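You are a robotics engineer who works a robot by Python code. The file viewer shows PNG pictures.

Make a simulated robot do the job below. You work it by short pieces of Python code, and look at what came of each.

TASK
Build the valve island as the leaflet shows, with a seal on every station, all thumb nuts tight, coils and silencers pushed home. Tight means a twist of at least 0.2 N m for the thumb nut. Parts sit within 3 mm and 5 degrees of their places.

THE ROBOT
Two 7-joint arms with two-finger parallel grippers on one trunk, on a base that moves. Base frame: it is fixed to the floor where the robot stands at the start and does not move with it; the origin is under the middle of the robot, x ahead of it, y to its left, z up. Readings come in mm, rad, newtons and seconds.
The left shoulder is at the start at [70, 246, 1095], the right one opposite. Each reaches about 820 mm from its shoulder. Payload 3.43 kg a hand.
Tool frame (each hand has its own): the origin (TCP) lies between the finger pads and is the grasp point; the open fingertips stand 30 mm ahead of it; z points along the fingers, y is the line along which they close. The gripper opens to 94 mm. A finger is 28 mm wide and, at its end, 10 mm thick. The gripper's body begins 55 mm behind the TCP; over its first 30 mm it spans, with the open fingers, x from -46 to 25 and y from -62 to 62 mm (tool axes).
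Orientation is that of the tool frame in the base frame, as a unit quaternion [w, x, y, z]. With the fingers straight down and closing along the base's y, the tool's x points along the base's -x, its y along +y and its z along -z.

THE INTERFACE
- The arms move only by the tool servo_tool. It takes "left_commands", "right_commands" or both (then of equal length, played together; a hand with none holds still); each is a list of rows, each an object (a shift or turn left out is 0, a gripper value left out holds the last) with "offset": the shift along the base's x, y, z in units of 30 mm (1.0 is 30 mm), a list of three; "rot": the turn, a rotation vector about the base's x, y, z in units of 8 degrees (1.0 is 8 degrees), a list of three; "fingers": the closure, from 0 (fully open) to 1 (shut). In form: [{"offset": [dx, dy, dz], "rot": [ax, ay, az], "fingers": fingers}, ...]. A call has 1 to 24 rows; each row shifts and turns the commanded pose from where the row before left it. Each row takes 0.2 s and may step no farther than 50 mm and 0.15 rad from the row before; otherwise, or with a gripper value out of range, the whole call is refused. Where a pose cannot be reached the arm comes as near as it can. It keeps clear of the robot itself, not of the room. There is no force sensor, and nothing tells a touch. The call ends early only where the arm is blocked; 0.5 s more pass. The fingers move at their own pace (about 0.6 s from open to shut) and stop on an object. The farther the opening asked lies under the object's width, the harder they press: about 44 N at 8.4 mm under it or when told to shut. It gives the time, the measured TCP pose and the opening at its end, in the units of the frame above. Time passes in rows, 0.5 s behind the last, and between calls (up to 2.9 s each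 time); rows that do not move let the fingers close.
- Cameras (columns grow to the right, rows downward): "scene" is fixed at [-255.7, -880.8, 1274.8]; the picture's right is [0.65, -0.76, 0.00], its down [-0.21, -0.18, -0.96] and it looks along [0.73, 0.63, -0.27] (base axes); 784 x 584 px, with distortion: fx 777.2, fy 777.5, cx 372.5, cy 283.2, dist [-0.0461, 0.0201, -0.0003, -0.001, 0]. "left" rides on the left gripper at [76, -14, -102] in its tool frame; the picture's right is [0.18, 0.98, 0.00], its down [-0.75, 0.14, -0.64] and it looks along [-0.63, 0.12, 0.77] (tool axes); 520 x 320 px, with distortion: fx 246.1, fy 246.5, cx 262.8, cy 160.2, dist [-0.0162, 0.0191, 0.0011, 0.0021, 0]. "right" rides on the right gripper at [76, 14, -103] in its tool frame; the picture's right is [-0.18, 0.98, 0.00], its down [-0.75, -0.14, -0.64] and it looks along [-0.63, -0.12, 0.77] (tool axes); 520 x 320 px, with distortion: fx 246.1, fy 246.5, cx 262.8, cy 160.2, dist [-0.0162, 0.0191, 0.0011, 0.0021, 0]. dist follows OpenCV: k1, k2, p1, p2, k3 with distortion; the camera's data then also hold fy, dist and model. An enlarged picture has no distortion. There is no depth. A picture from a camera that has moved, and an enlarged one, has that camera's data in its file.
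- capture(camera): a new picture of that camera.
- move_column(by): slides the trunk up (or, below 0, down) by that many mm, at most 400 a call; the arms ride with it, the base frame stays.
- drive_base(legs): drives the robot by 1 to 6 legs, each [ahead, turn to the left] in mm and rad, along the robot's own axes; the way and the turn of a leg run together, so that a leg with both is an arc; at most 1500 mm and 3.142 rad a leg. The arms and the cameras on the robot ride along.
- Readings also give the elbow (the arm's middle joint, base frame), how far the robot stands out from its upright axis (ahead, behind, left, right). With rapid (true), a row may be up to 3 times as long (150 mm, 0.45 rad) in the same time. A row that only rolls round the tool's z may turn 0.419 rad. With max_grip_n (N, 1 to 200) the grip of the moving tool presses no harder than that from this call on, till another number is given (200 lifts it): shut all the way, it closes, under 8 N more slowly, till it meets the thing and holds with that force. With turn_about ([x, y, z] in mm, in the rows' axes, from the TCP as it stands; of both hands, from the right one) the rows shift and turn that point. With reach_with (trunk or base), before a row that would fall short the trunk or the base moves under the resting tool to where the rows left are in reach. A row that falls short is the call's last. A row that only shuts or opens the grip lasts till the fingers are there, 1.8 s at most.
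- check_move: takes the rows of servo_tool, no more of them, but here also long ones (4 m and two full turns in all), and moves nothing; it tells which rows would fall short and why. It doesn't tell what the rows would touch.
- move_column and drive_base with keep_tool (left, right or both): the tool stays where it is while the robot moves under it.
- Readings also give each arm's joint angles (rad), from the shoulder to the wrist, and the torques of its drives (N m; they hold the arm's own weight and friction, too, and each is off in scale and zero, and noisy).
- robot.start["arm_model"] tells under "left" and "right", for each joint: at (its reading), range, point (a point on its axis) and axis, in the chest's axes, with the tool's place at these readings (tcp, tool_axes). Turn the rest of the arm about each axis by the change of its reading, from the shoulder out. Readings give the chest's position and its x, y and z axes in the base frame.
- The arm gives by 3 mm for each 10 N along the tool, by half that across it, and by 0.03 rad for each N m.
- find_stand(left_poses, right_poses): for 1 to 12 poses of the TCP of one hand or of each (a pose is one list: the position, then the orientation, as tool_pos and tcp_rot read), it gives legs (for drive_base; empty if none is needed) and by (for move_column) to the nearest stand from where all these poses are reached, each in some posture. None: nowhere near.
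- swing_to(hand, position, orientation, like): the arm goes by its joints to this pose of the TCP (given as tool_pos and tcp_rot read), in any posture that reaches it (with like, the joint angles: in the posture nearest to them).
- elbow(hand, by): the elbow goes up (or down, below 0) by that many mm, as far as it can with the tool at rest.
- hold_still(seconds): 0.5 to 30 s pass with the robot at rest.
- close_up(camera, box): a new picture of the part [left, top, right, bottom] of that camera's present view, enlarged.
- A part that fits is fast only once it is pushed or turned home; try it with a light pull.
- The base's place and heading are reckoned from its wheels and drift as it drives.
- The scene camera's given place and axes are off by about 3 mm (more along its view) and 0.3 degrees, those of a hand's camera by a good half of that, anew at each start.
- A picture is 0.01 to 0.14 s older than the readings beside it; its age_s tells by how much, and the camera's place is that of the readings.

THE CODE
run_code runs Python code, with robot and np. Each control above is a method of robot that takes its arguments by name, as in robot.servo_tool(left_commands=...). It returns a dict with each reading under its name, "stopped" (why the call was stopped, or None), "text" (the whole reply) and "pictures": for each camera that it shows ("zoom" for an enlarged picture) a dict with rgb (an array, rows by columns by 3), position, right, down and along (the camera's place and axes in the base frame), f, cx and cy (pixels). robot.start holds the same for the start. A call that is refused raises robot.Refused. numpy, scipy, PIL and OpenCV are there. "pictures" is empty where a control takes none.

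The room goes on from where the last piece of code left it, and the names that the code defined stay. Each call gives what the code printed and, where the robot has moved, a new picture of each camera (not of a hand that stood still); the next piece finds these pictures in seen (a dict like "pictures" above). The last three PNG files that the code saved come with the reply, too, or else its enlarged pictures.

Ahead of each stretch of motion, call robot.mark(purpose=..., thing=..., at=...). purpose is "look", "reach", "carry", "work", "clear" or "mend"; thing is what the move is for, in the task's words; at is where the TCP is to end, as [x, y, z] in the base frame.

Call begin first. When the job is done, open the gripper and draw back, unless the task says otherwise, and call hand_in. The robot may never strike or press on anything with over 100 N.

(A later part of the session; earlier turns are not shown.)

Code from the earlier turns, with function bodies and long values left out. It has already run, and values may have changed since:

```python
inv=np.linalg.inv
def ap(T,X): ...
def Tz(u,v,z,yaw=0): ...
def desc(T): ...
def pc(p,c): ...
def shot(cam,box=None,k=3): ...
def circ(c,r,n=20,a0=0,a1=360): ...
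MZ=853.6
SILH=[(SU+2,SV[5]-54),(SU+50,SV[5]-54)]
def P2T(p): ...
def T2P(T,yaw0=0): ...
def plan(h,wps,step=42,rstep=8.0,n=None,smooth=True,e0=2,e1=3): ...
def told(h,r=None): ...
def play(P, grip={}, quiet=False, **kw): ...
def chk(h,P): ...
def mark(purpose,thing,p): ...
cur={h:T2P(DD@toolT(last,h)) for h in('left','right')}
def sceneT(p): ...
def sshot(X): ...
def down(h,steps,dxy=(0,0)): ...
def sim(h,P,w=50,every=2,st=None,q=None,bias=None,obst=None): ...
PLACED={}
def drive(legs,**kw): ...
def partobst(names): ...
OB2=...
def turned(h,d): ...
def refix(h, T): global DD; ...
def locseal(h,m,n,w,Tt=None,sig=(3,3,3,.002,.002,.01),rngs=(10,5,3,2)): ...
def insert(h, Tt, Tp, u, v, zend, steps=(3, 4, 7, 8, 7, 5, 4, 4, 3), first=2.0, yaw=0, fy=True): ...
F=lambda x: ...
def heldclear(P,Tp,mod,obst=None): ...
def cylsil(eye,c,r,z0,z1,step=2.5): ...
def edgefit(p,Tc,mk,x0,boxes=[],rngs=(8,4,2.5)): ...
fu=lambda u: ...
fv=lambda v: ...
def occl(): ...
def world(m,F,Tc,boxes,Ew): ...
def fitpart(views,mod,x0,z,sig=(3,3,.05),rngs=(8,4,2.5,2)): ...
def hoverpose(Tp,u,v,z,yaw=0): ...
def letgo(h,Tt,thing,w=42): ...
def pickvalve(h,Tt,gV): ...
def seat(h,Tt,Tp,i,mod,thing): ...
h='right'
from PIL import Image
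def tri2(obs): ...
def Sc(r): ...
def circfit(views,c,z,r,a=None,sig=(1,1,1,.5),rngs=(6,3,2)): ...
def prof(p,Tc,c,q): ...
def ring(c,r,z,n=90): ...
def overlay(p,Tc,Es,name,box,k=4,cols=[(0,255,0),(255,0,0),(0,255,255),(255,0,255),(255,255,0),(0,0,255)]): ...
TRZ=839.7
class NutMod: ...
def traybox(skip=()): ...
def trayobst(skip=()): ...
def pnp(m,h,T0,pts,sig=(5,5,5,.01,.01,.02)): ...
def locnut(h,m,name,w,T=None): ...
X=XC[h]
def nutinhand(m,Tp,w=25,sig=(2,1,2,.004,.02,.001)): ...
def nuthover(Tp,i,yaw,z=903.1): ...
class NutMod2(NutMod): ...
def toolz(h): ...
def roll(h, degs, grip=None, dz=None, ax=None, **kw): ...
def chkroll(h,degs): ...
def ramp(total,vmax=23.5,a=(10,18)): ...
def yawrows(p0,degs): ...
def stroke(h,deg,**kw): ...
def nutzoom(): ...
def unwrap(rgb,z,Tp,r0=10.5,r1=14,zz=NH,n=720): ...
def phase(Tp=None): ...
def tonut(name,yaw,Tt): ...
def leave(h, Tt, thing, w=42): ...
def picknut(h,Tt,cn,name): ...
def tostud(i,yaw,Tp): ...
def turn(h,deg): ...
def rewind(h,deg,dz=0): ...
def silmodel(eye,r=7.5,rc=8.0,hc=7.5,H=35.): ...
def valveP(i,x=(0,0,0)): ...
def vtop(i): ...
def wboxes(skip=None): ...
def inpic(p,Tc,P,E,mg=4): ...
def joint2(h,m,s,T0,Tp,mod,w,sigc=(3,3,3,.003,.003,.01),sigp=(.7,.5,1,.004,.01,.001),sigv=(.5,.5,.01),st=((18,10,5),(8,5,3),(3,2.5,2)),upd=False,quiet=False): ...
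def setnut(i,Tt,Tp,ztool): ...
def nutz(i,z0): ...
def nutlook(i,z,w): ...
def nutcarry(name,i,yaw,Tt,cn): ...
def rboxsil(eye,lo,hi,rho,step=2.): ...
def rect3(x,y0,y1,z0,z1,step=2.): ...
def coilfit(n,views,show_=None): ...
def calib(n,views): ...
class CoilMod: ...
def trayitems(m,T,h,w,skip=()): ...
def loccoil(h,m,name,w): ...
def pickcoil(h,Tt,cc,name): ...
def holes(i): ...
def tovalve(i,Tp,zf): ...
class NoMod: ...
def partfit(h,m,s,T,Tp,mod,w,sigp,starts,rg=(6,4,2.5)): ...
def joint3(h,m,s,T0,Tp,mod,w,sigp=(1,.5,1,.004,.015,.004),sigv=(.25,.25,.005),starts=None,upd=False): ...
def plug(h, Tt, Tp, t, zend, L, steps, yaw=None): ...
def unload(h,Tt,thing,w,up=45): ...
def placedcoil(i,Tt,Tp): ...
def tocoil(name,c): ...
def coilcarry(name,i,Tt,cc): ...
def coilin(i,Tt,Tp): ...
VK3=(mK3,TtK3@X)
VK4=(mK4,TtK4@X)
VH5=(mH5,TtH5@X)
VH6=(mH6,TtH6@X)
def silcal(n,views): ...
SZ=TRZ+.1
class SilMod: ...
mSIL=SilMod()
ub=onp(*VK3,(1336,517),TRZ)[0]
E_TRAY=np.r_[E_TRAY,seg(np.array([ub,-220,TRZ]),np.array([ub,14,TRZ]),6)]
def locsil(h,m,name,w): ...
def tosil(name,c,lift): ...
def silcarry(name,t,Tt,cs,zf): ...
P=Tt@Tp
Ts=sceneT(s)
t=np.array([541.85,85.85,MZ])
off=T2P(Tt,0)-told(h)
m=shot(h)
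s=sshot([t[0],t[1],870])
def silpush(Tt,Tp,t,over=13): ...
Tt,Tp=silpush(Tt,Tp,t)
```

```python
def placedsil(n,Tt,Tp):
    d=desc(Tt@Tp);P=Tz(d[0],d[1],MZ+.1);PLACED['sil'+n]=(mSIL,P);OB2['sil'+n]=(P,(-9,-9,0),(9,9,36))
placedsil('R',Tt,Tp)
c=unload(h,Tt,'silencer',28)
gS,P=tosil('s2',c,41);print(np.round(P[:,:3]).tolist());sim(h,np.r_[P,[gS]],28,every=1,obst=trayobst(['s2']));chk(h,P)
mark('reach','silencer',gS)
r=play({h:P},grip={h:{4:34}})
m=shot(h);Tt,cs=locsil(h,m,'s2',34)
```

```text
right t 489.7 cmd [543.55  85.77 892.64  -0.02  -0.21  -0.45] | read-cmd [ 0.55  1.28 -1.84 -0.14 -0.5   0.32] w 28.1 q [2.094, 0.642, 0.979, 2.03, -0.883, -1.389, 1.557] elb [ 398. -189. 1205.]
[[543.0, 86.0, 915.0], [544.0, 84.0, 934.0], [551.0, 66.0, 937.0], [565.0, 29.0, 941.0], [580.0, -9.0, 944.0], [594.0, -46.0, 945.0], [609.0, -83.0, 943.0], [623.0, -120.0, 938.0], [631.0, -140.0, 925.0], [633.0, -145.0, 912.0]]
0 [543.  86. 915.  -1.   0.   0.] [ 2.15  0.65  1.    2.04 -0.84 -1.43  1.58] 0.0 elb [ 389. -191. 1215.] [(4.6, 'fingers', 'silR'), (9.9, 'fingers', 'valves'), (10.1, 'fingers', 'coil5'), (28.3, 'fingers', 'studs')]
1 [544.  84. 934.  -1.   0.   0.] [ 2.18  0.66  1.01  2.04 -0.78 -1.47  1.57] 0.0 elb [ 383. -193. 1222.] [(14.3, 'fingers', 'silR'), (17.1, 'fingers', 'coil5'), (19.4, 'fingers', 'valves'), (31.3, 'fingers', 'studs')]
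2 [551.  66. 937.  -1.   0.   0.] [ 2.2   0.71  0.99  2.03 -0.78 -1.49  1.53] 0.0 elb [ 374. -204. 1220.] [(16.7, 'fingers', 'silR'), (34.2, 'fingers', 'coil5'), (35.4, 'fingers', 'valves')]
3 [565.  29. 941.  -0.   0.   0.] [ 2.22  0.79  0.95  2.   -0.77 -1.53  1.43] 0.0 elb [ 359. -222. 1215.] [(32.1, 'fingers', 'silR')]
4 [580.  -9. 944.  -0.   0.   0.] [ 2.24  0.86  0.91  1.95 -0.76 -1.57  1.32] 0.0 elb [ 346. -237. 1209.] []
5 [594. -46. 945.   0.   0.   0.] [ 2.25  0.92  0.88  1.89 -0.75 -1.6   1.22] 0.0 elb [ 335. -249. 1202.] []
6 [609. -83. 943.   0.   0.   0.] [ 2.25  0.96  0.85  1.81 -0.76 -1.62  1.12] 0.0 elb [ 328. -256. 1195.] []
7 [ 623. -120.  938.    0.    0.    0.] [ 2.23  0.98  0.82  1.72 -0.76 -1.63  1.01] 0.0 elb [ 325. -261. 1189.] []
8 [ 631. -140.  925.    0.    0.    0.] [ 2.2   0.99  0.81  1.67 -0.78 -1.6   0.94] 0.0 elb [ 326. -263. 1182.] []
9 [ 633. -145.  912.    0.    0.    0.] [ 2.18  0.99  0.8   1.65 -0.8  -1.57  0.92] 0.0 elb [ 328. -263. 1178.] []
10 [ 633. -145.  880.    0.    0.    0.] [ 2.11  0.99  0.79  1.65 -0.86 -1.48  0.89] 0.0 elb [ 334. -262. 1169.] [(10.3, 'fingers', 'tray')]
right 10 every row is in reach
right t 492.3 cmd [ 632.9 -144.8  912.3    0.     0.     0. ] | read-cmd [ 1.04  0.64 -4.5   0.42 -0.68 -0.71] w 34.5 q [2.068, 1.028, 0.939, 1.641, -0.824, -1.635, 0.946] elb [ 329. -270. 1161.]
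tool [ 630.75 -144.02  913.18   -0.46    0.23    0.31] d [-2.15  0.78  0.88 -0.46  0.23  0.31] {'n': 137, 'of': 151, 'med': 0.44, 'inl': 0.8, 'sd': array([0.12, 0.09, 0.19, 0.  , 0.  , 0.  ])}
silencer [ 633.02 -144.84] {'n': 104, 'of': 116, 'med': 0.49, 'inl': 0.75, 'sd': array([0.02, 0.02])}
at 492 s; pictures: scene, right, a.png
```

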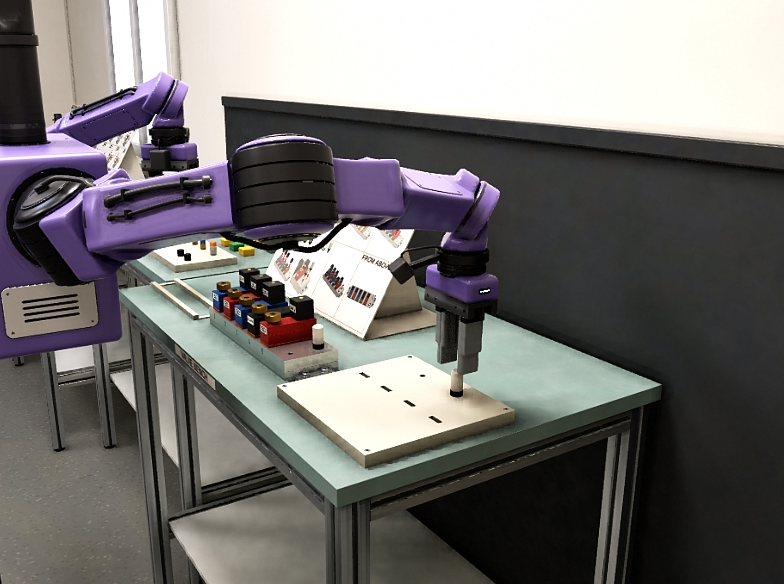

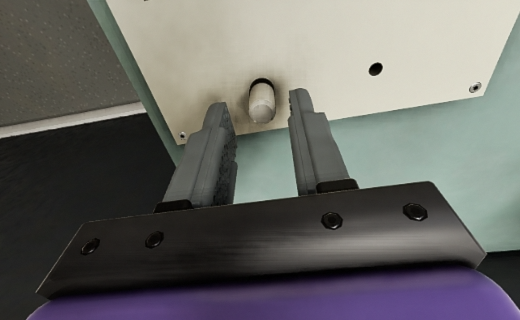

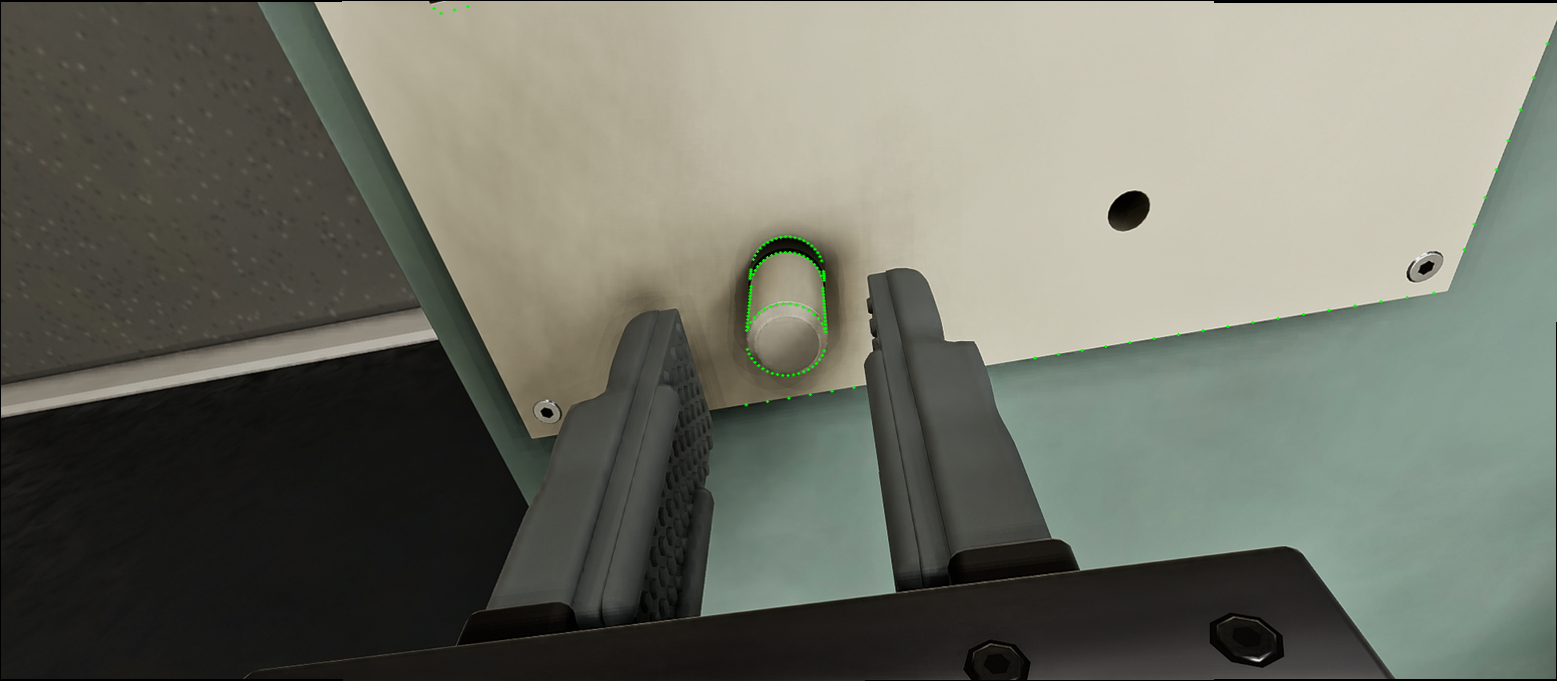

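```python
E_TRAY=E_TRAY[np.abs(E_TRAY[:,0]-ub)>.01]
print(tri2([(*VH5,(525,557)),(*VK3,(1313,502)),(*VK4,(1529,483))]))
print(circfit([VH5,VK3,VK4],(660.5,7.7),840.1,3.7,sig=(2,2,.2,.2)),circfit([VK4],(660.5,-216.3),840.1,3.7,sig=(2,2,.01,.2)))
pts=[((632.9,-64.4,TRZ),(1129,210)),((660.4,7.6,840.1),(1425,266)),((660.3,-216.4,840.1),(547,411)),((633,-144.8,SZ+36),(786.5,343)),((668,15.8,TRZ),(1449,290)),((668,-224.3,TRZ),(532,438))]
T1=pnp(m,h,P2T(told(h)),pts,sig=(3,3,3,.004,.004,.006));print(T2P(T1,0),told(h))
```

```text
(array([660.26,   7.3 , 839.72]), [array([-0.1,  1.6]), array([ 0.9, -2.9]), array([-1.2,  0.8])])
(array([660.18,   7.36, 840.03,   3.55]), {'n': 117, 'of': 144, 'med': 0.85, 'inl': 0.64, 'sd': array([0.06, 0.05, 0.05, 0.03])}) (array([ 658.96, -216.72,  840.1 ,    3.87]), {'n': 41, 'of': 48, 'med': 0.05, 'inl': 0.95, 'sd': array([0.06, 0.04, 0.01, 0.03])})
pnp res [ 0.3 -1.1  0.1  1.1  0.4  0.5 -0.1  0.4 -0.3 -0.4 -0.3 -0.4]
[ 633.35 -145.2   910.22    0.27   -0.74   -0.68] [ 633.94 -144.16  907.8     0.42   -0.68   -0.71]
at 492 s; pictures: none, as the robot has not moved
```

```python
t=np.array([493.7,85.88,MZ])
m,s,Tp=silcarry('s2',t[:2],T1,np.array([633.,-144.8]),MZ+24)
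mSIL.pin=(4.0,16.)
Tt,Tp=joint3(h,m,s,P2T(told(h)+[.2,0,1,0,0,0]),Tp,mSIL,16.5,sigp=(1,.4,1,.004,.02,.001))
P=Tt@Tp;Ts=sceneT(s);q=pc(s,ap(inv(Ts),t)).astype(int)
overlay(s,Ts,[np.c_[ap(P,circ([0,0,-16],3.,30)[:,:3])],np.c_[ap(P,circ([0,0,-15],4,30)[:,:3])],circ(t,4.2,30)],'c.png',(q[0]-40,q[1]-80,q[0]+40,q[1]+20),9)
```

```text
right t 493.8 cmd [ 633.32 -144.8   880.8     0.27   -0.74   -0.68] | read-cmd [-0.56  0.7   0.1   0.15  0.07  0.09] w 15.3 q [2.025, 1.025, 0.918, 1.644, -0.88, -1.555, 0.92] elb [ 332. -266. 1154.]
[[633.0, -145.0, 889.0], [633.0, -145.0, 907.0], [619.0, -121.0, 930.0], [598.0, -86.0, 933.0], [576.0, -50.0, 934.0], [555.0, -15.0, 934.0], [534.0, 20.0, 933.0], [512.0, 55.0, 932.0], [498.0, 79.0, 929.0], [494.0, 86.0, 918.0]]
0 [ 633. -145.  889.    0.   -1.   -1.] [ 2.04  1.02  0.92  1.63 -0.86 -1.58  0.92] 0.0 elb [ 332. -267. 1156.] [(18.4, 'fingers', 'tray')]
2 [ 619. -121.  930.    0.   -1.   -1.] [ 2.13  1.03  0.94  1.73 -0.79 -1.68  1.04] 0.0 elb [ 323. -269. 1170.] []
4 [576. -50. 934.   0.  -1.  -1.] [ 2.16  1.02  0.98  1.96 -0.81 -1.66  1.28] 0.0 elb [ 324. -265. 1178.] []
6 [534.  20. 933.   0.  -0.  -0.] [ 2.15  0.92  1.03  2.12 -0.82 -1.61  1.51] 0.0 elb [ 343. -248. 1189.] []
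8 [498.  79. 929.   0.  -0.  -0.] [ 2.12  0.79  1.1   2.21 -0.84 -1.54  1.7 ] 0.0 elb [ 370. -221. 1200.] [(22.5, 'fingers', 'silR'), (24.9, 'fingers', 'valves'), (27.7, 'fingers', 'coil5'), (29.5, 'fingers', 'studs')]
9 [494.  86. 918.   0.  -0.  -0.] [ 2.09  0.77  1.1   2.22 -0.87 -1.52  1.72] 0.0 elb [ 376. -216. 1197.] [(15.1, 'fingers', 'valves'), (22.1, 'fingers', 'studs'), (23.4, 'fingers', 'coil5'), (25.1, 'fingers', 'silR')]
right 10 every row is in reach
right t 496.4 cmd [493.7   86.23 918.1    0.    -0.37  -0.34] | read-cmd [ 1.13  1.15  0.8   0.54 -0.    0.16] w 15.3 q [2.201, 0.714, 0.997, 2.215, -0.843, -1.422, 1.662] elb [ 375. -206. 1221.]
[12.37, -0.47, 8.08, -3.29, -0.06, 0.27, -0.03]
starts [(0.67, -1.4, -0.2, 41.5), (0.66, -1.6, -0.3, 41.5), (0.65, -1.4, -0.1, 41.4), (0.64, -1.4, -0.2, 41.4)]
tool [494.61  87.96 919.92   0.25  -0.42  -0.22] vs told [-0.22  0.58  1.02 -0.3  -0.05 -0.04]
in hand [  -1.4    -0.16   41.48 -179.98    0.72  180.  ] {'n': 369, 'of': 387, 'med': 0.23, 'inl': 0.91, 'sd': array([0.04, 0.03, 0.06])}
valves [[491.85, 347.55, -0.16], [491.52, 295.19, -0.43], [491.22, 243.82, -0.46], [491.7, 192.23, 0.1], [491.36, 139.9, -0.8]]
PART [495.71  87.97 878.43   0.24  -0.3    0.24]
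at 496 s; pictures: scene, right, a.png, b.png, c.png
```

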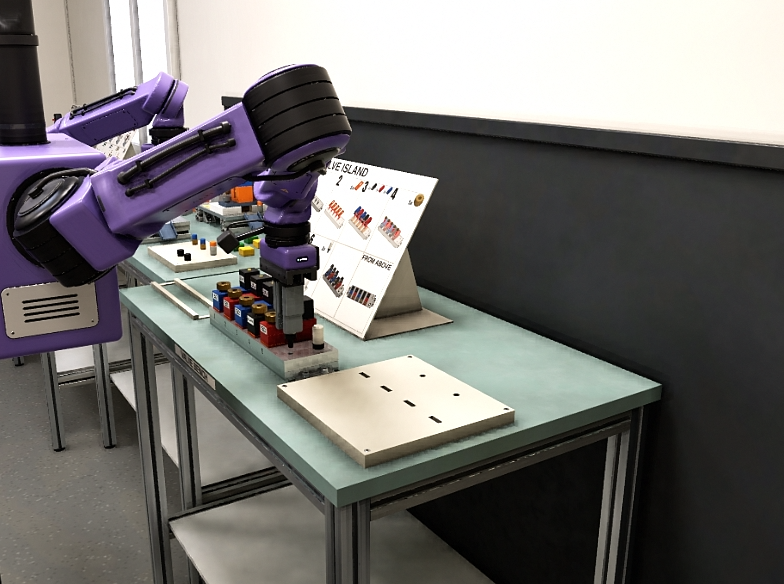

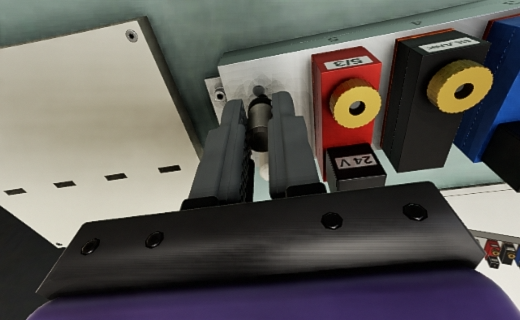

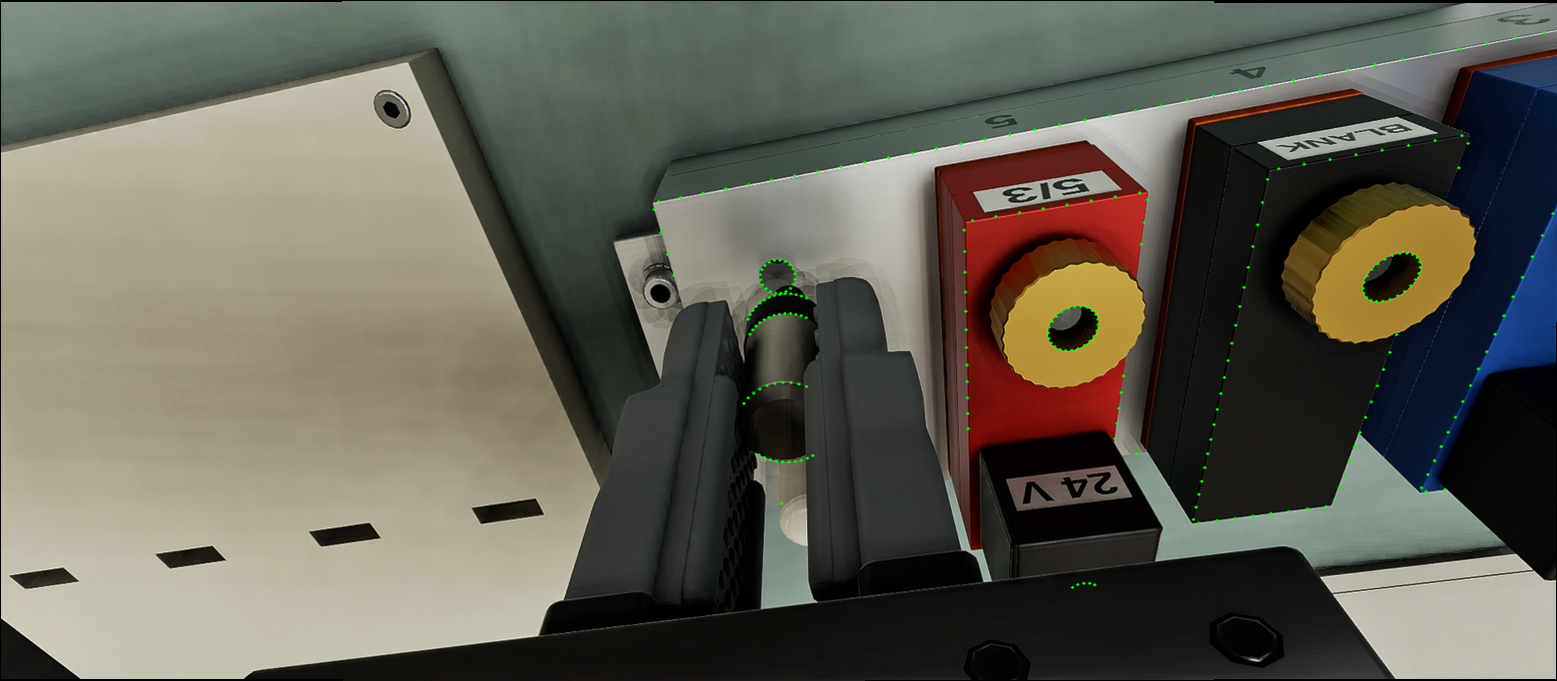

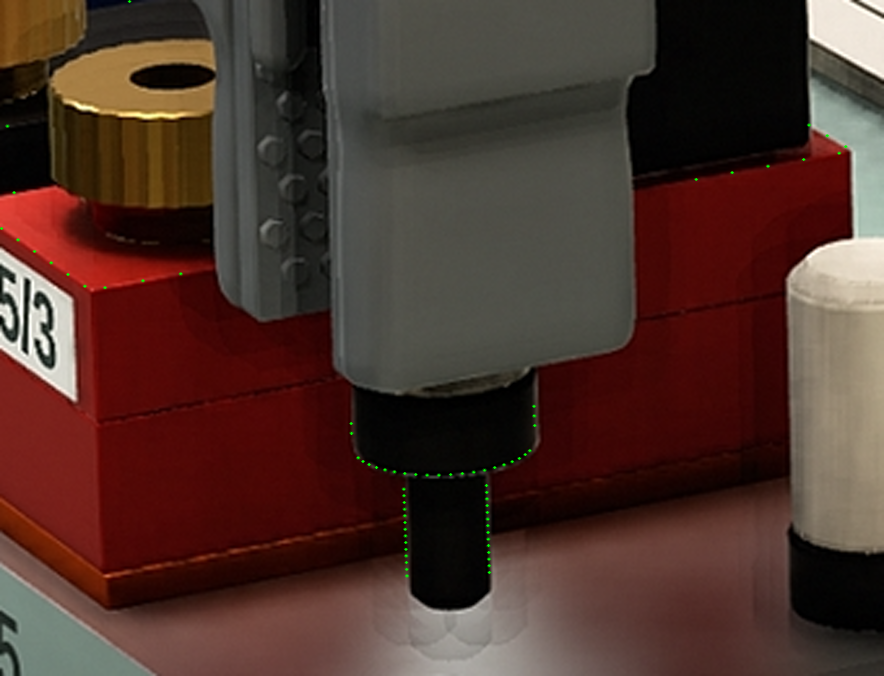

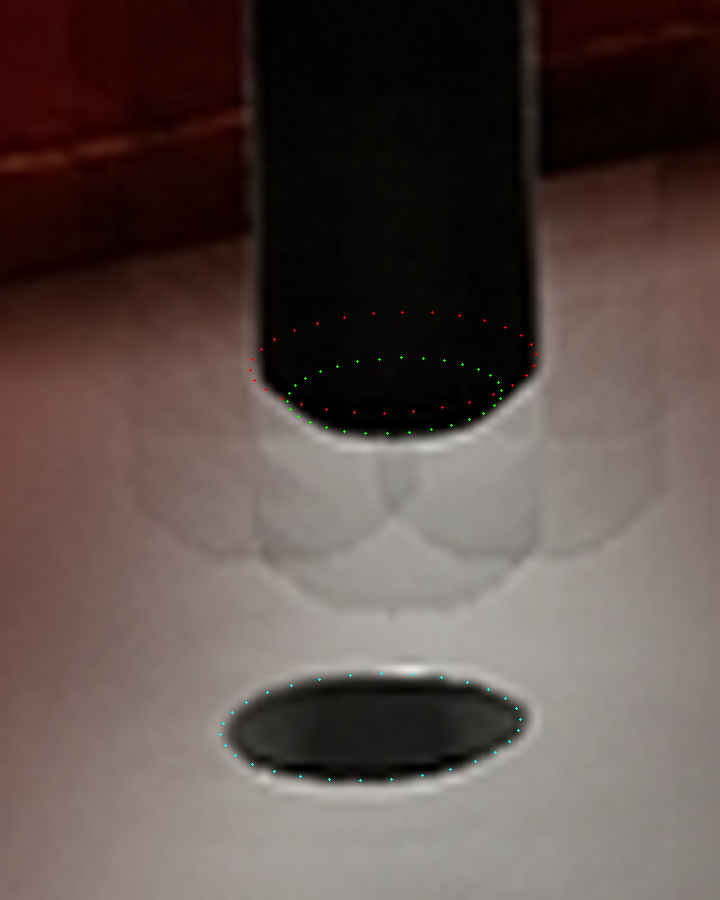

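```python
import inspect
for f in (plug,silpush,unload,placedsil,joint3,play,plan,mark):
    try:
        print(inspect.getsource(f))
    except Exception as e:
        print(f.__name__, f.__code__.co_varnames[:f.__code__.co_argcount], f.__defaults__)
print(t, told(h), T2P(Tt,0), desc(Tp))
```

```text
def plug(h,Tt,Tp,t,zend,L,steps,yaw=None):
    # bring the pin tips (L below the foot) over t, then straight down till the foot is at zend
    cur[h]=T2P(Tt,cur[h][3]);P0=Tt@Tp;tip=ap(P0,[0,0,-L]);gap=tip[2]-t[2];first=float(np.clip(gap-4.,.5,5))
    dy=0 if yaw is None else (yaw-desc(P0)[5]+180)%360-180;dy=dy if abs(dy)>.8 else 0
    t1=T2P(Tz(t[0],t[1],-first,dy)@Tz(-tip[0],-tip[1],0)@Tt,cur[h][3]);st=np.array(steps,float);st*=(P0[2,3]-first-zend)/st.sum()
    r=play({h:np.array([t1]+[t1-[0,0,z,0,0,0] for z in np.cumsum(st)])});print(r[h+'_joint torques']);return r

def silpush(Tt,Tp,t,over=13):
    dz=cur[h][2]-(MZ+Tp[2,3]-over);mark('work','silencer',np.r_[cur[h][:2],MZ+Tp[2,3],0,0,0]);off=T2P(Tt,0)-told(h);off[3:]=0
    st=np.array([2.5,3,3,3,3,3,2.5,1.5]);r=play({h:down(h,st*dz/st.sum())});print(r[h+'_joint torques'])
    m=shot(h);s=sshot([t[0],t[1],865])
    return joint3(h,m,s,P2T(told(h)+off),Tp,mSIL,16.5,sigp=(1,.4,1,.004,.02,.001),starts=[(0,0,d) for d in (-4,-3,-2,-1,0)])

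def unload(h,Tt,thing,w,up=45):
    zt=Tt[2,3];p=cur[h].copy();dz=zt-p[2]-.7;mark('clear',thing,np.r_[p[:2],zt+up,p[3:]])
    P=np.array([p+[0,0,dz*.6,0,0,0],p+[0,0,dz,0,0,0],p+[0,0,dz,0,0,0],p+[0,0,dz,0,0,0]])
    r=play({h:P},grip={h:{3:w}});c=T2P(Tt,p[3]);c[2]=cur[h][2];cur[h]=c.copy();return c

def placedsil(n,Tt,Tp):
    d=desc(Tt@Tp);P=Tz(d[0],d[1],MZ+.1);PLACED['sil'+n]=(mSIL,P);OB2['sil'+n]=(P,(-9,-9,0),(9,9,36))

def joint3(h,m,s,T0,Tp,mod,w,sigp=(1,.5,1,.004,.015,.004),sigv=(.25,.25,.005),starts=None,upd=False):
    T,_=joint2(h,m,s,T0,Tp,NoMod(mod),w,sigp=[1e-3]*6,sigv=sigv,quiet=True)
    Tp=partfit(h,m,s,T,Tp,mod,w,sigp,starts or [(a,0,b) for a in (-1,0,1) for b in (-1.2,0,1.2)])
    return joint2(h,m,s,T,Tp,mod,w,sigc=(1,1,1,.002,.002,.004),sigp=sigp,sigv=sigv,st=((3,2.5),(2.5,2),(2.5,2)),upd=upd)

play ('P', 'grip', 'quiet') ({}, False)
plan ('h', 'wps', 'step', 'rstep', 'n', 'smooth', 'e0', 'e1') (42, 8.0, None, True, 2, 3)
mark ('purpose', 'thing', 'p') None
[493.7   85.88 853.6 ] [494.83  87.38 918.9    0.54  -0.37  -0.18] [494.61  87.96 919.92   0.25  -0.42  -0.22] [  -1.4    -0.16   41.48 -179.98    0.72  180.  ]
at 496 s; pictures: none, as the robot has not moved
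```

```python
mark('carry','silencer',np.r_[t[0]-1.4,t[1],MZ+10+41.5,0,0,0])
off=T2P(Tt,0)-told(h);off[3:]=0
r=plug(h,Tt,Tp,t,MZ+16-6,16,(3,3,2.5,2)); print(r['stopped'])
m=shot(h);s=sshot([t[0],t[1],870])
Tt,Tp=joint3(h,m,s,P2T(told(h)+off),Tp,mSIL,16.5,sigp=(1,.4,1,.004,.02,.001))
print(desc(Tt@Tp),desc(Tp),told(h))
Image.fromarray(s['rgb']).save('s.png')
```

```text
right t 497.9 cmd [492.52  85.8  905.09   0.25  -0.42  -0.22] | read-cmd [-0.58 -0.25  1.41  0.05  0.39 -0.01] w 15.3 q [2.173, 0.723, 0.988, 2.231, -0.897, -1.403, 1.676] elb [ 376. -210. 1210.]
[11.18, -1.73, 6.98, -2.04, 0.6, 0.37, 0.07]
None
starts [(0.79, -1.6, -0.1, 41.8), (0.79, -1.6, -0.1, 41.8), (0.78, -1.6, -0.1, 41.8), (0.78, -1.6, -0.1, 41.8)]
tool [492.02  85.64 906.97   0.19  -0.1   -0.15] vs told [ 0.08  0.09  0.47 -0.11 -0.07  0.07]
in hand [  -1.61   -0.14   41.84 -179.62    0.7   180.  ] {'n': 341, 'of': 359, 'med': 0.18, 'inl': 0.94, 'sd': array([0.05, 0.03, 0.07])}
valves [[491.85, 347.61, -0.16], [491.52, 295.21, -0.43], [491.22, 243.64, -0.43], [491.68, 192.18, 0.12], [491.35, 139.9, -0.79]]
PART [493.55  85.62 865.12   0.53  -0.6    0.19]
[493.55  85.62 865.12   0.53  -0.6    0.19] [  -1.61   -0.14   41.84 -179.62    0.7   180.  ] [491.94  85.55 906.5    0.3   -0.03  -0.23]
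at 498 s; pictures: scene, right, a.png, b.png, s.png
```

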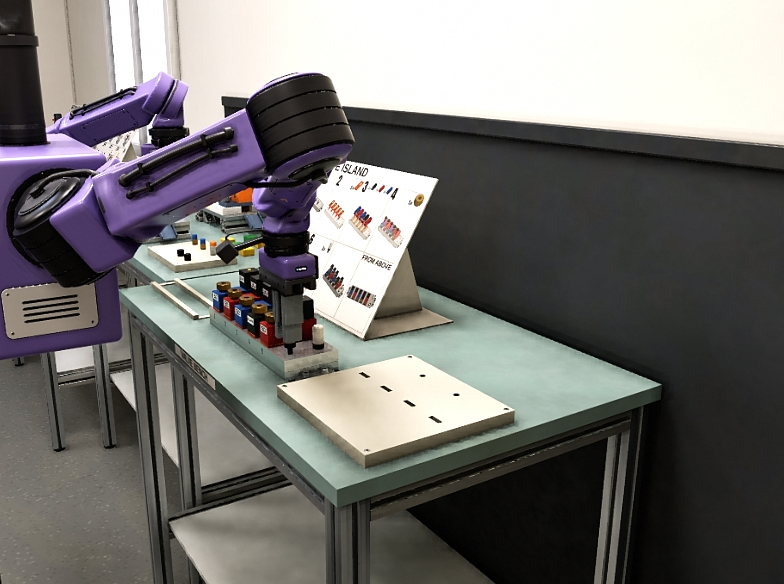

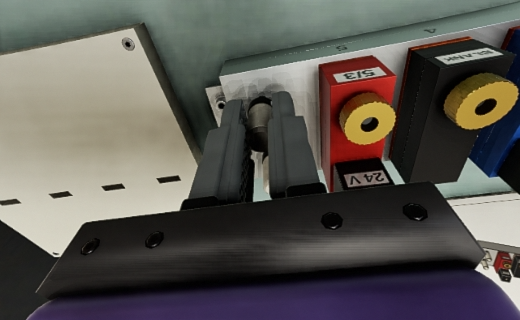

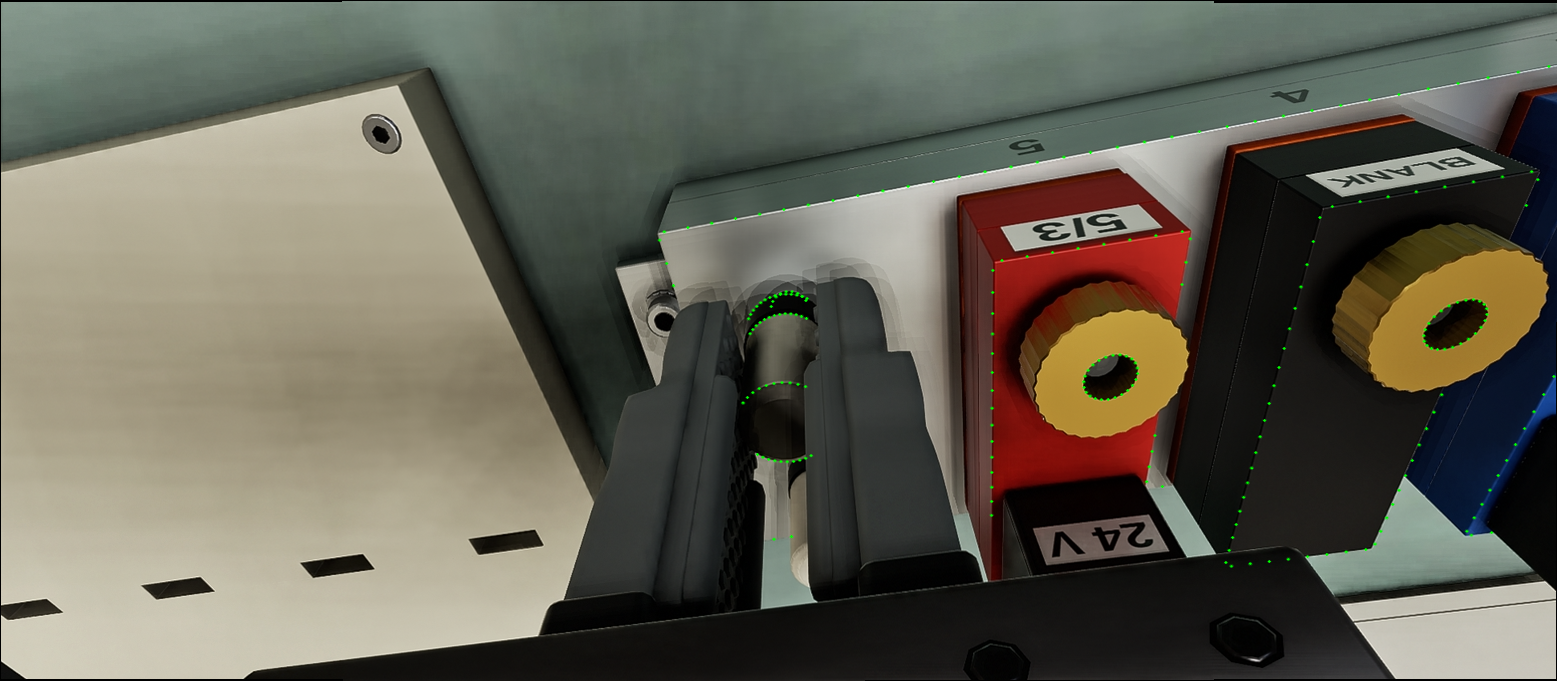

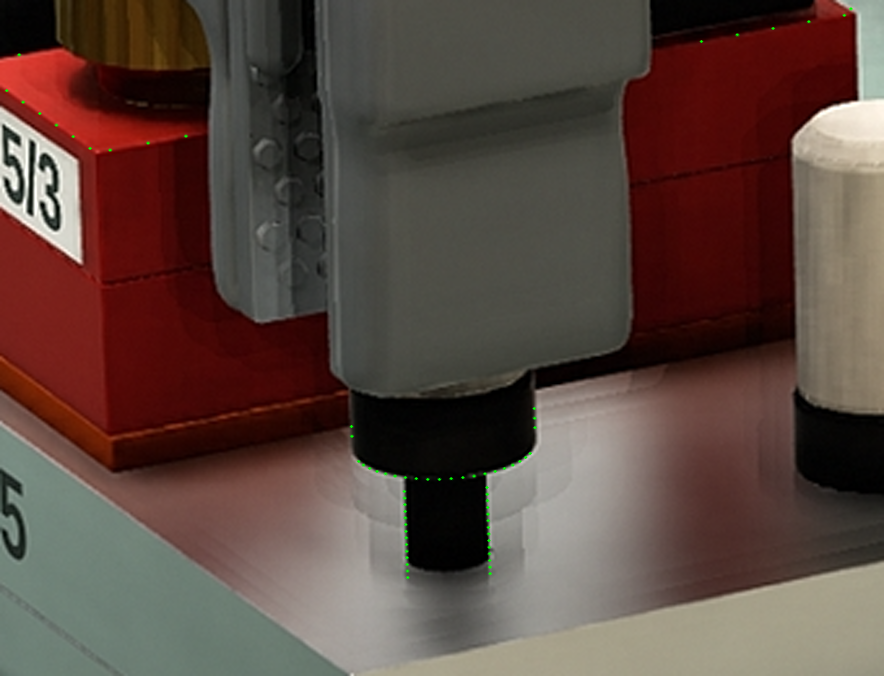

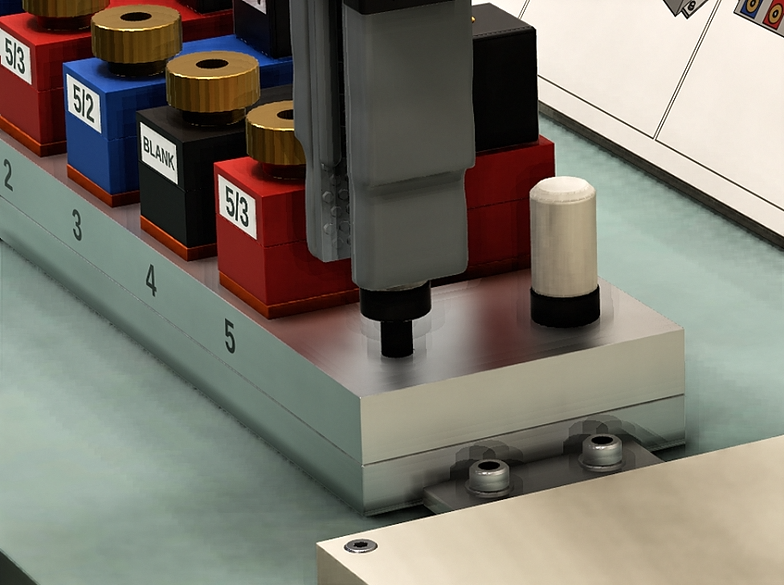

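```python
mSIL.pin=None
Tt,Tp=silpush(Tt,Tp,t)
print(desc(Tt@Tp),desc(Tp),told(h))
```

```text
right t 499.7 cmd [492.52  85.8  882.44   0.25  -0.42  -0.22] | read-cmd [-0.81 -0.85 11.86  0.16  0.63  0.07] w 15.3 q [2.15, 0.71, 0.967, 2.225, -0.942, -1.37, 1.672] elb [ 378. -207. 1211.]
[2.12, -2.5, -1.18, -0.41, 0.05, 0.73, -0.01]
starts [(0.83, -1.5, -0.3, 41.6), (0.82, -1.5, -0.3, 41.6), (0.81, -1.5, -0.3, 41.7), (0.52, 0.3, 0.2, 37.6)]
tool [491.89  86.05 895.36   0.28   0.19  -0.02] vs told [ 0.18  1.1   1.06 -0.13 -0.02  0.13]
in hand [ -1.53  -0.32  41.7  179.97   0.66 180.  ] {'n': 278, 'of': 288, 'med': 0.14, 'inl': 0.98, 'sd': array([0.04, 0.03, 0.06])}
valves [[491.85, 347.61, -0.16], [491.53, 295.29, -0.33], [491.19, 243.52, -0.36], [491.67, 192.18, 0.02], [491.35, 139.93, -0.84]]
PART [493.56  85.75 853.66  -0.01  -0.85   0.28]
[493.56  85.75 853.66  -0.01  -0.85   0.28] [ -1.53  -0.32  41.7  179.97   0.66 180.  ] [491.71  84.96 894.3    0.41   0.21  -0.15]
at 500 s; pictures: scene, right, a.png, b.png
```

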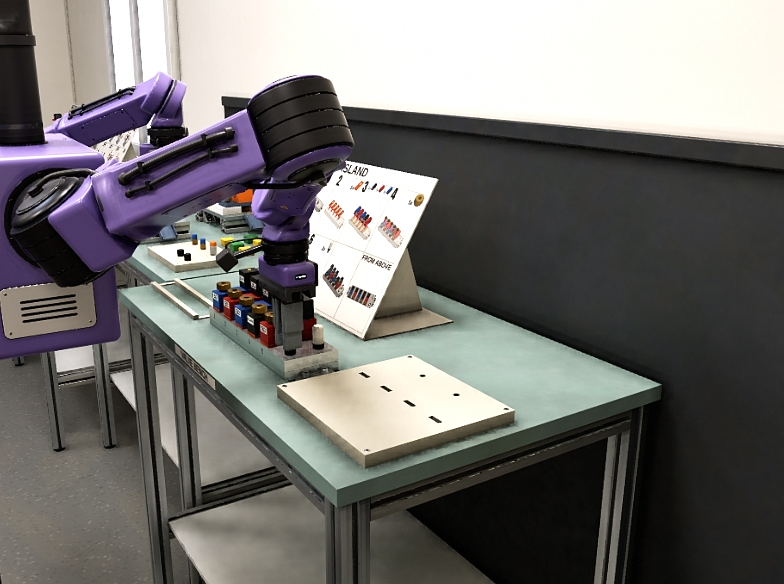

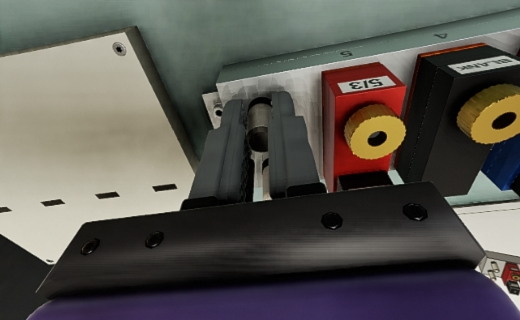

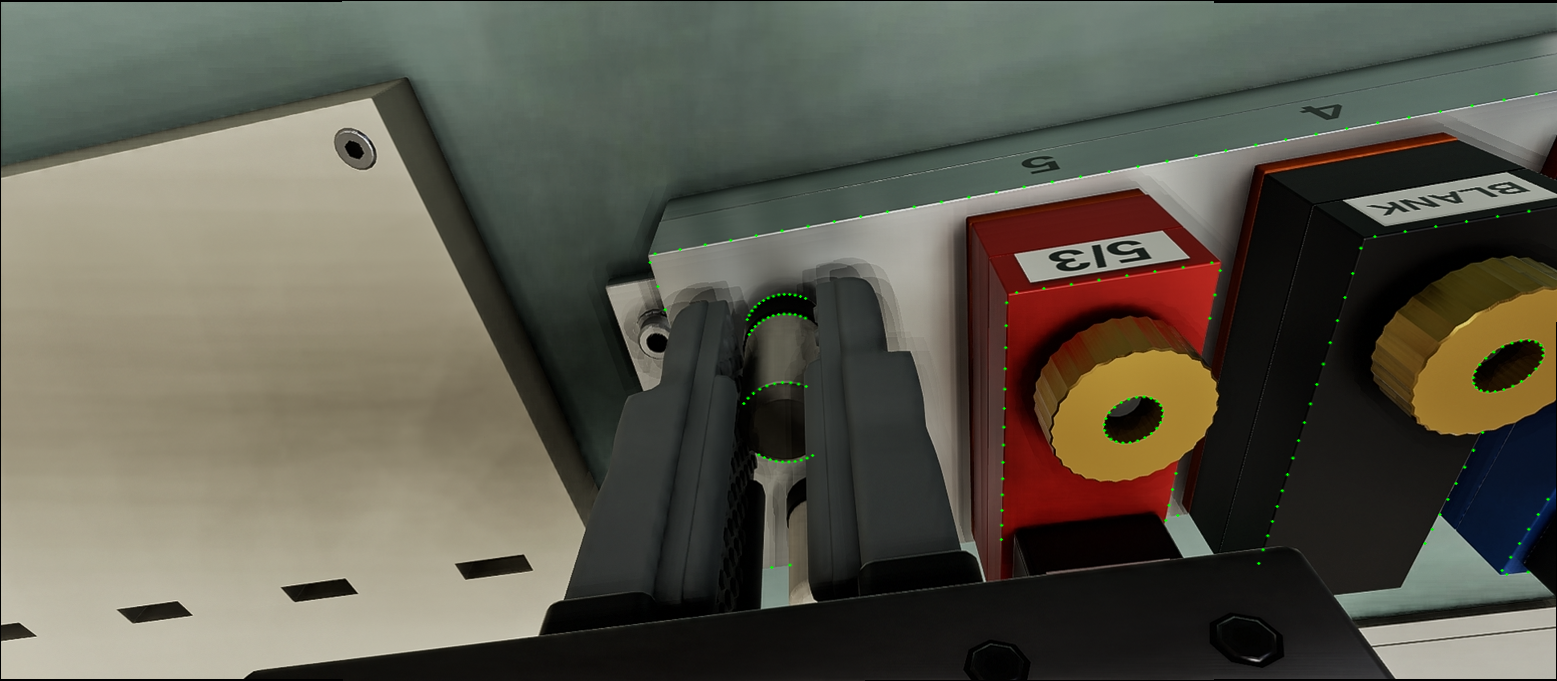

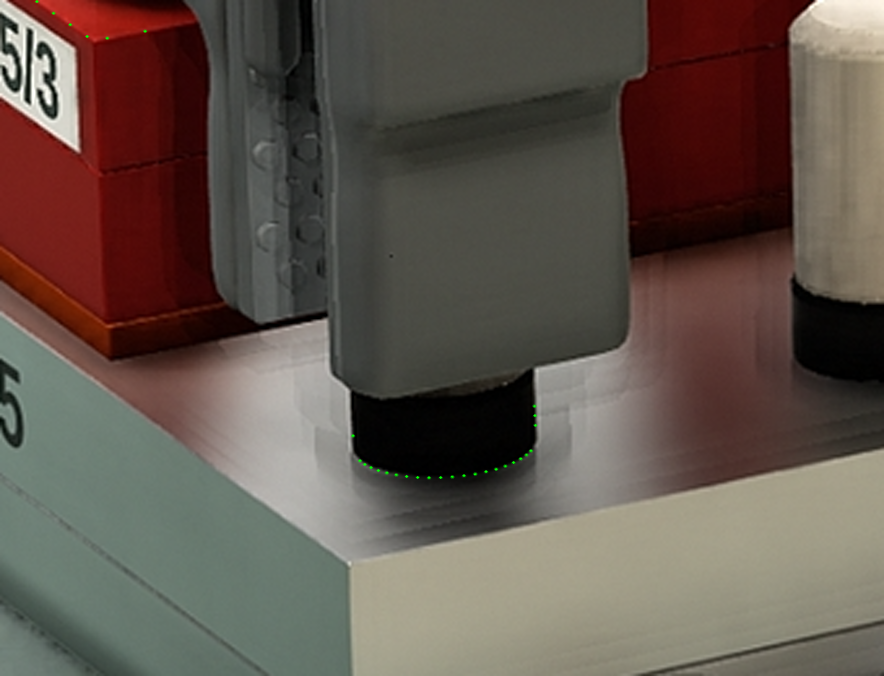

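```python
z0=told(h)[2]; off=T2P(Tt,0)-told(h);off[3:]=0
mark('work','silencer',np.r_[cur[h][:2],z0+3.0,0,0,0])
p=cur[h].copy(); dz=z0+3.0-p[2]
r=play({h:np.array([p+[0,0,dz*f,0,0,0] for f in (.35,.7,.9,1.)])}); print(r[h+'_joint torques'])
m=shot(h);s=sshot([t[0],t[1],865])
Tt2,Tp2=joint3(h,m,s,P2T(told(h)+off),Tp,mSIL,16.5,sigp=(1,.4,1,.004,.02,.001),starts=[(0,0,d) for d in (-1,0,1,2)])
print(desc(Tt2@Tp2),desc(Tp2),told(h))
```

```text
right t 500.7 cmd [492.52  85.8  897.3    0.25  -0.42  -0.22] | read-cmd [-0.28 -1.21 -2.8   0.17  0.02 -0.18] w 15.3 q [2.162, 0.714, 0.963, 2.231, -0.927, -1.368, 1.665] elb [ 379. -209. 1210.]
[14.48, 0.27, 8.11, -2.3, 0.27, -0.17, -0.06]
starts [(0.85, -1.5, -0.3, 41.7), (0.84, -1.5, -0.3, 41.7), (0.84, -1.5, -0.3, 41.7), (0.59, -2.1, -0.4, 43.2)]
tool [492.42  85.78 895.53   0.25  -0.43  -0.28] vs told [ 0.18  1.19  1.03 -0.17 -0.02  0.12]
in hand [ -1.53  -0.34  41.73 179.82   0.65 180.  ] {'n': 283, 'of': 291, 'med': 0.12, 'inl': 0.98, 'sd': array([0.04, 0.03, 0.06])}
valves [[491.85, 347.61, -0.16], [491.53, 295.29, -0.33], [491.19, 243.51, -0.38], [491.68, 192.18, 0.03], [491.36, 139.92, -0.82]]
PART [493.64  85.66 853.79   0.11  -0.22   0.24]
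[493.64  85.66 853.79   0.11  -0.22   0.24] [ -1.53  -0.34  41.73 179.82   0.65 180.  ] [492.24  84.6  894.5    0.41  -0.41  -0.4 ]
at 501 s; pictures: scene, a.png, b.png
```

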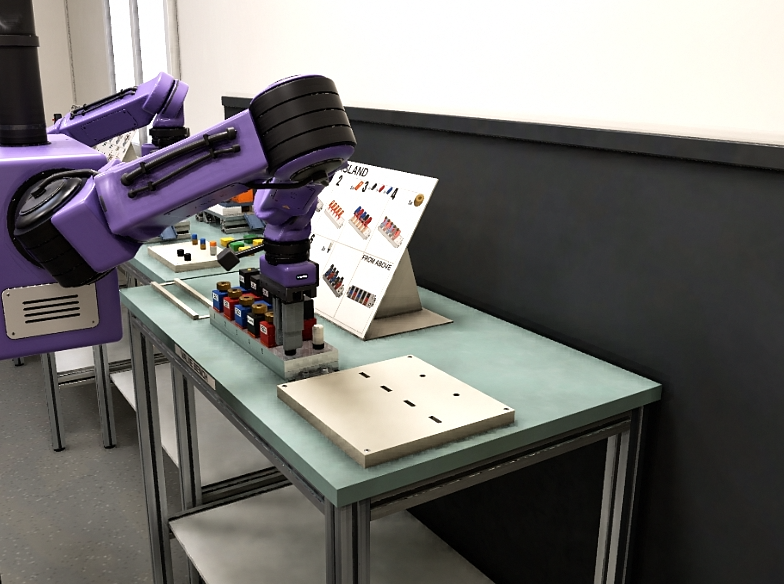

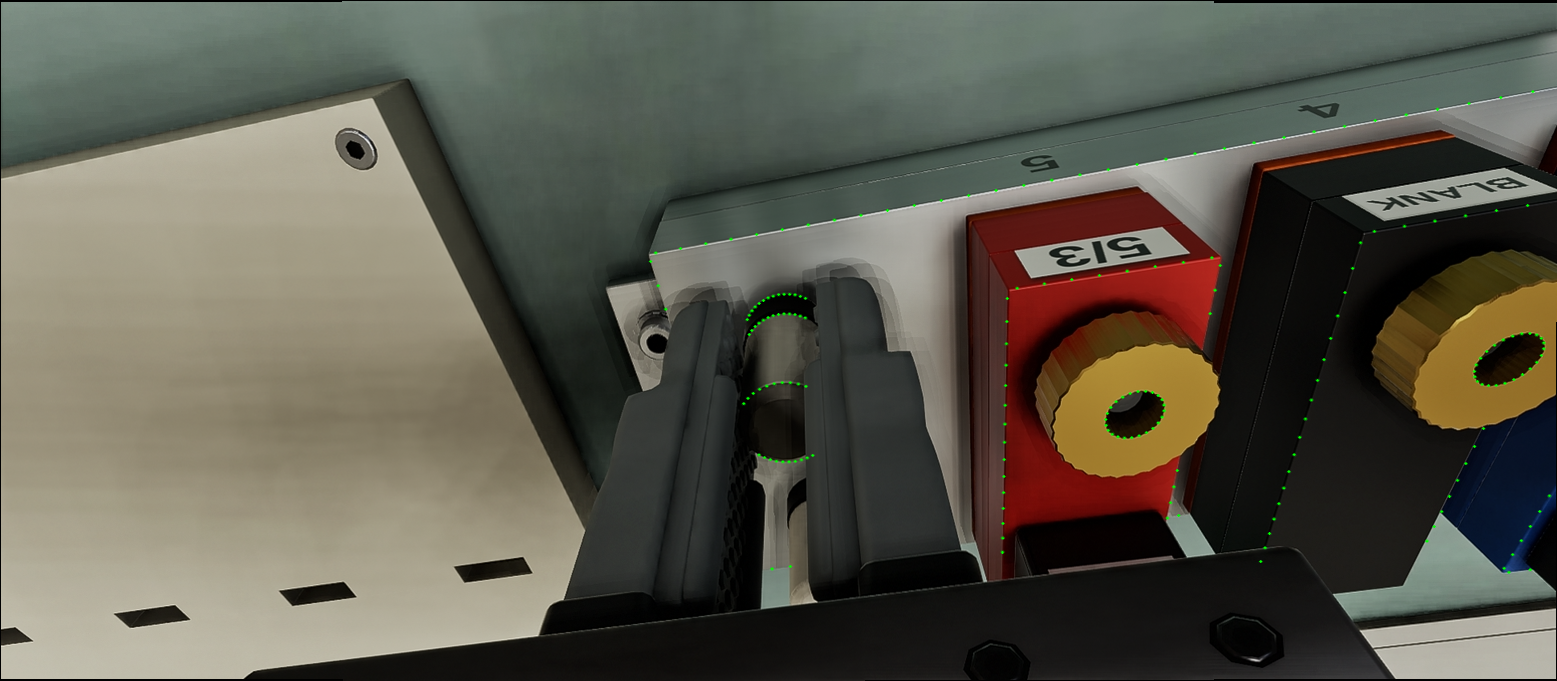

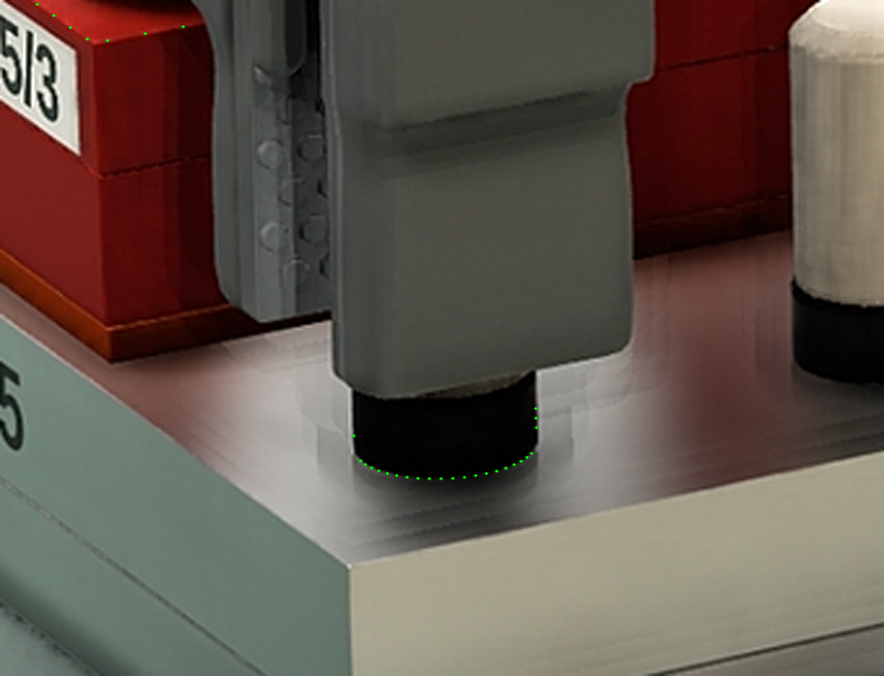

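```python
Tt,Tp=Tt2,Tp2
placedsil('F',Tt,Tp)
p=cur[h].copy(); p0=p.copy(); p0[2]=895.0
end=np.array([440,10,1030,0,0,0.])
mark('clear','silencer',end)
sv=cur[h].copy(); cur[h]=p0.copy()
W=plan(h,[p0+[0,0,30,0,0,0],p0+[0,0,62,0,0,0],np.array([478,62,1000,0,0,0.]),end])
cur[h]=sv
P=np.vstack([p0,p0,W])
print(np.round(P,1))
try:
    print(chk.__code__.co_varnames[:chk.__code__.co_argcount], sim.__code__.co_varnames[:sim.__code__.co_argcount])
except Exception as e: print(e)
```

```text
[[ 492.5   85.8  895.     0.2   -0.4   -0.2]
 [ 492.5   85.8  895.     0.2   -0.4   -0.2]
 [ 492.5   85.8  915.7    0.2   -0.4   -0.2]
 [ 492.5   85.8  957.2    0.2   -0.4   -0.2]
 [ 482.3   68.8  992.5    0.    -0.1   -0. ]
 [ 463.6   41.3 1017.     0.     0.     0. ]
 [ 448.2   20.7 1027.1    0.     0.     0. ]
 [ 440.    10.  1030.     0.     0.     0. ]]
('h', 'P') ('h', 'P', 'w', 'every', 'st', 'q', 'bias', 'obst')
at 501 s; pictures: none, as the robot has not moved
```

```python
P=np.vstack([p0,p0,p0+[0,0,4,0,0,0],p0+[0,0,26,0,0,0],W[1:]])
print(chk(h,P))
r=play({h:P},grip={h:{0:28,5:94}}); print(r['stopped'], r['right_'+'opening'] if 'right_opening' in r else [k for k in r.keys()])
s1=sshot([515,110,875]); s2=sshot([515,215,880]); s3=sshot([515,320,880])
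Image.fromarray(s1['rgb']).save('s1.png');Image.fromarray(s2['rgb']).save('s2.png');Image.fromarray(s3['rgb']).save('s3.png')
```

```text
right 9 every row is in reach
None
right t 503.1 cmd [ 440.   10. 1030.    0.    0.    0.] | read-cmd [-2.31 -1.81 -1.3  -0.04  0.13  0.1 ] w 93.6 q [2.592, 1.112, 0.995, 2.393, -0.436, -1.861, 1.693] elb [ 262. -280. 1217.]
None ['stopped', 'text', 'time', 'left_tool_pos', 'left_tcp_rot', 'left_grip_width', 'left_joint angles', 'left_joint torques', 'left_elbow', 'right_tool_pos', 'right_tcp_rot', 'right_grip_width', 'right_joint angles', 'right_joint torques', 'right_elbow', "right joints allow a turn about the tool's z of", 'trunk travel left (down, up)', 'robot x, y, heading', 'stands out', 'chest position', 'chest axes', 'pictures']
at 503 s; pictures: scene, right, s1.png, s2.png, s3.png
```

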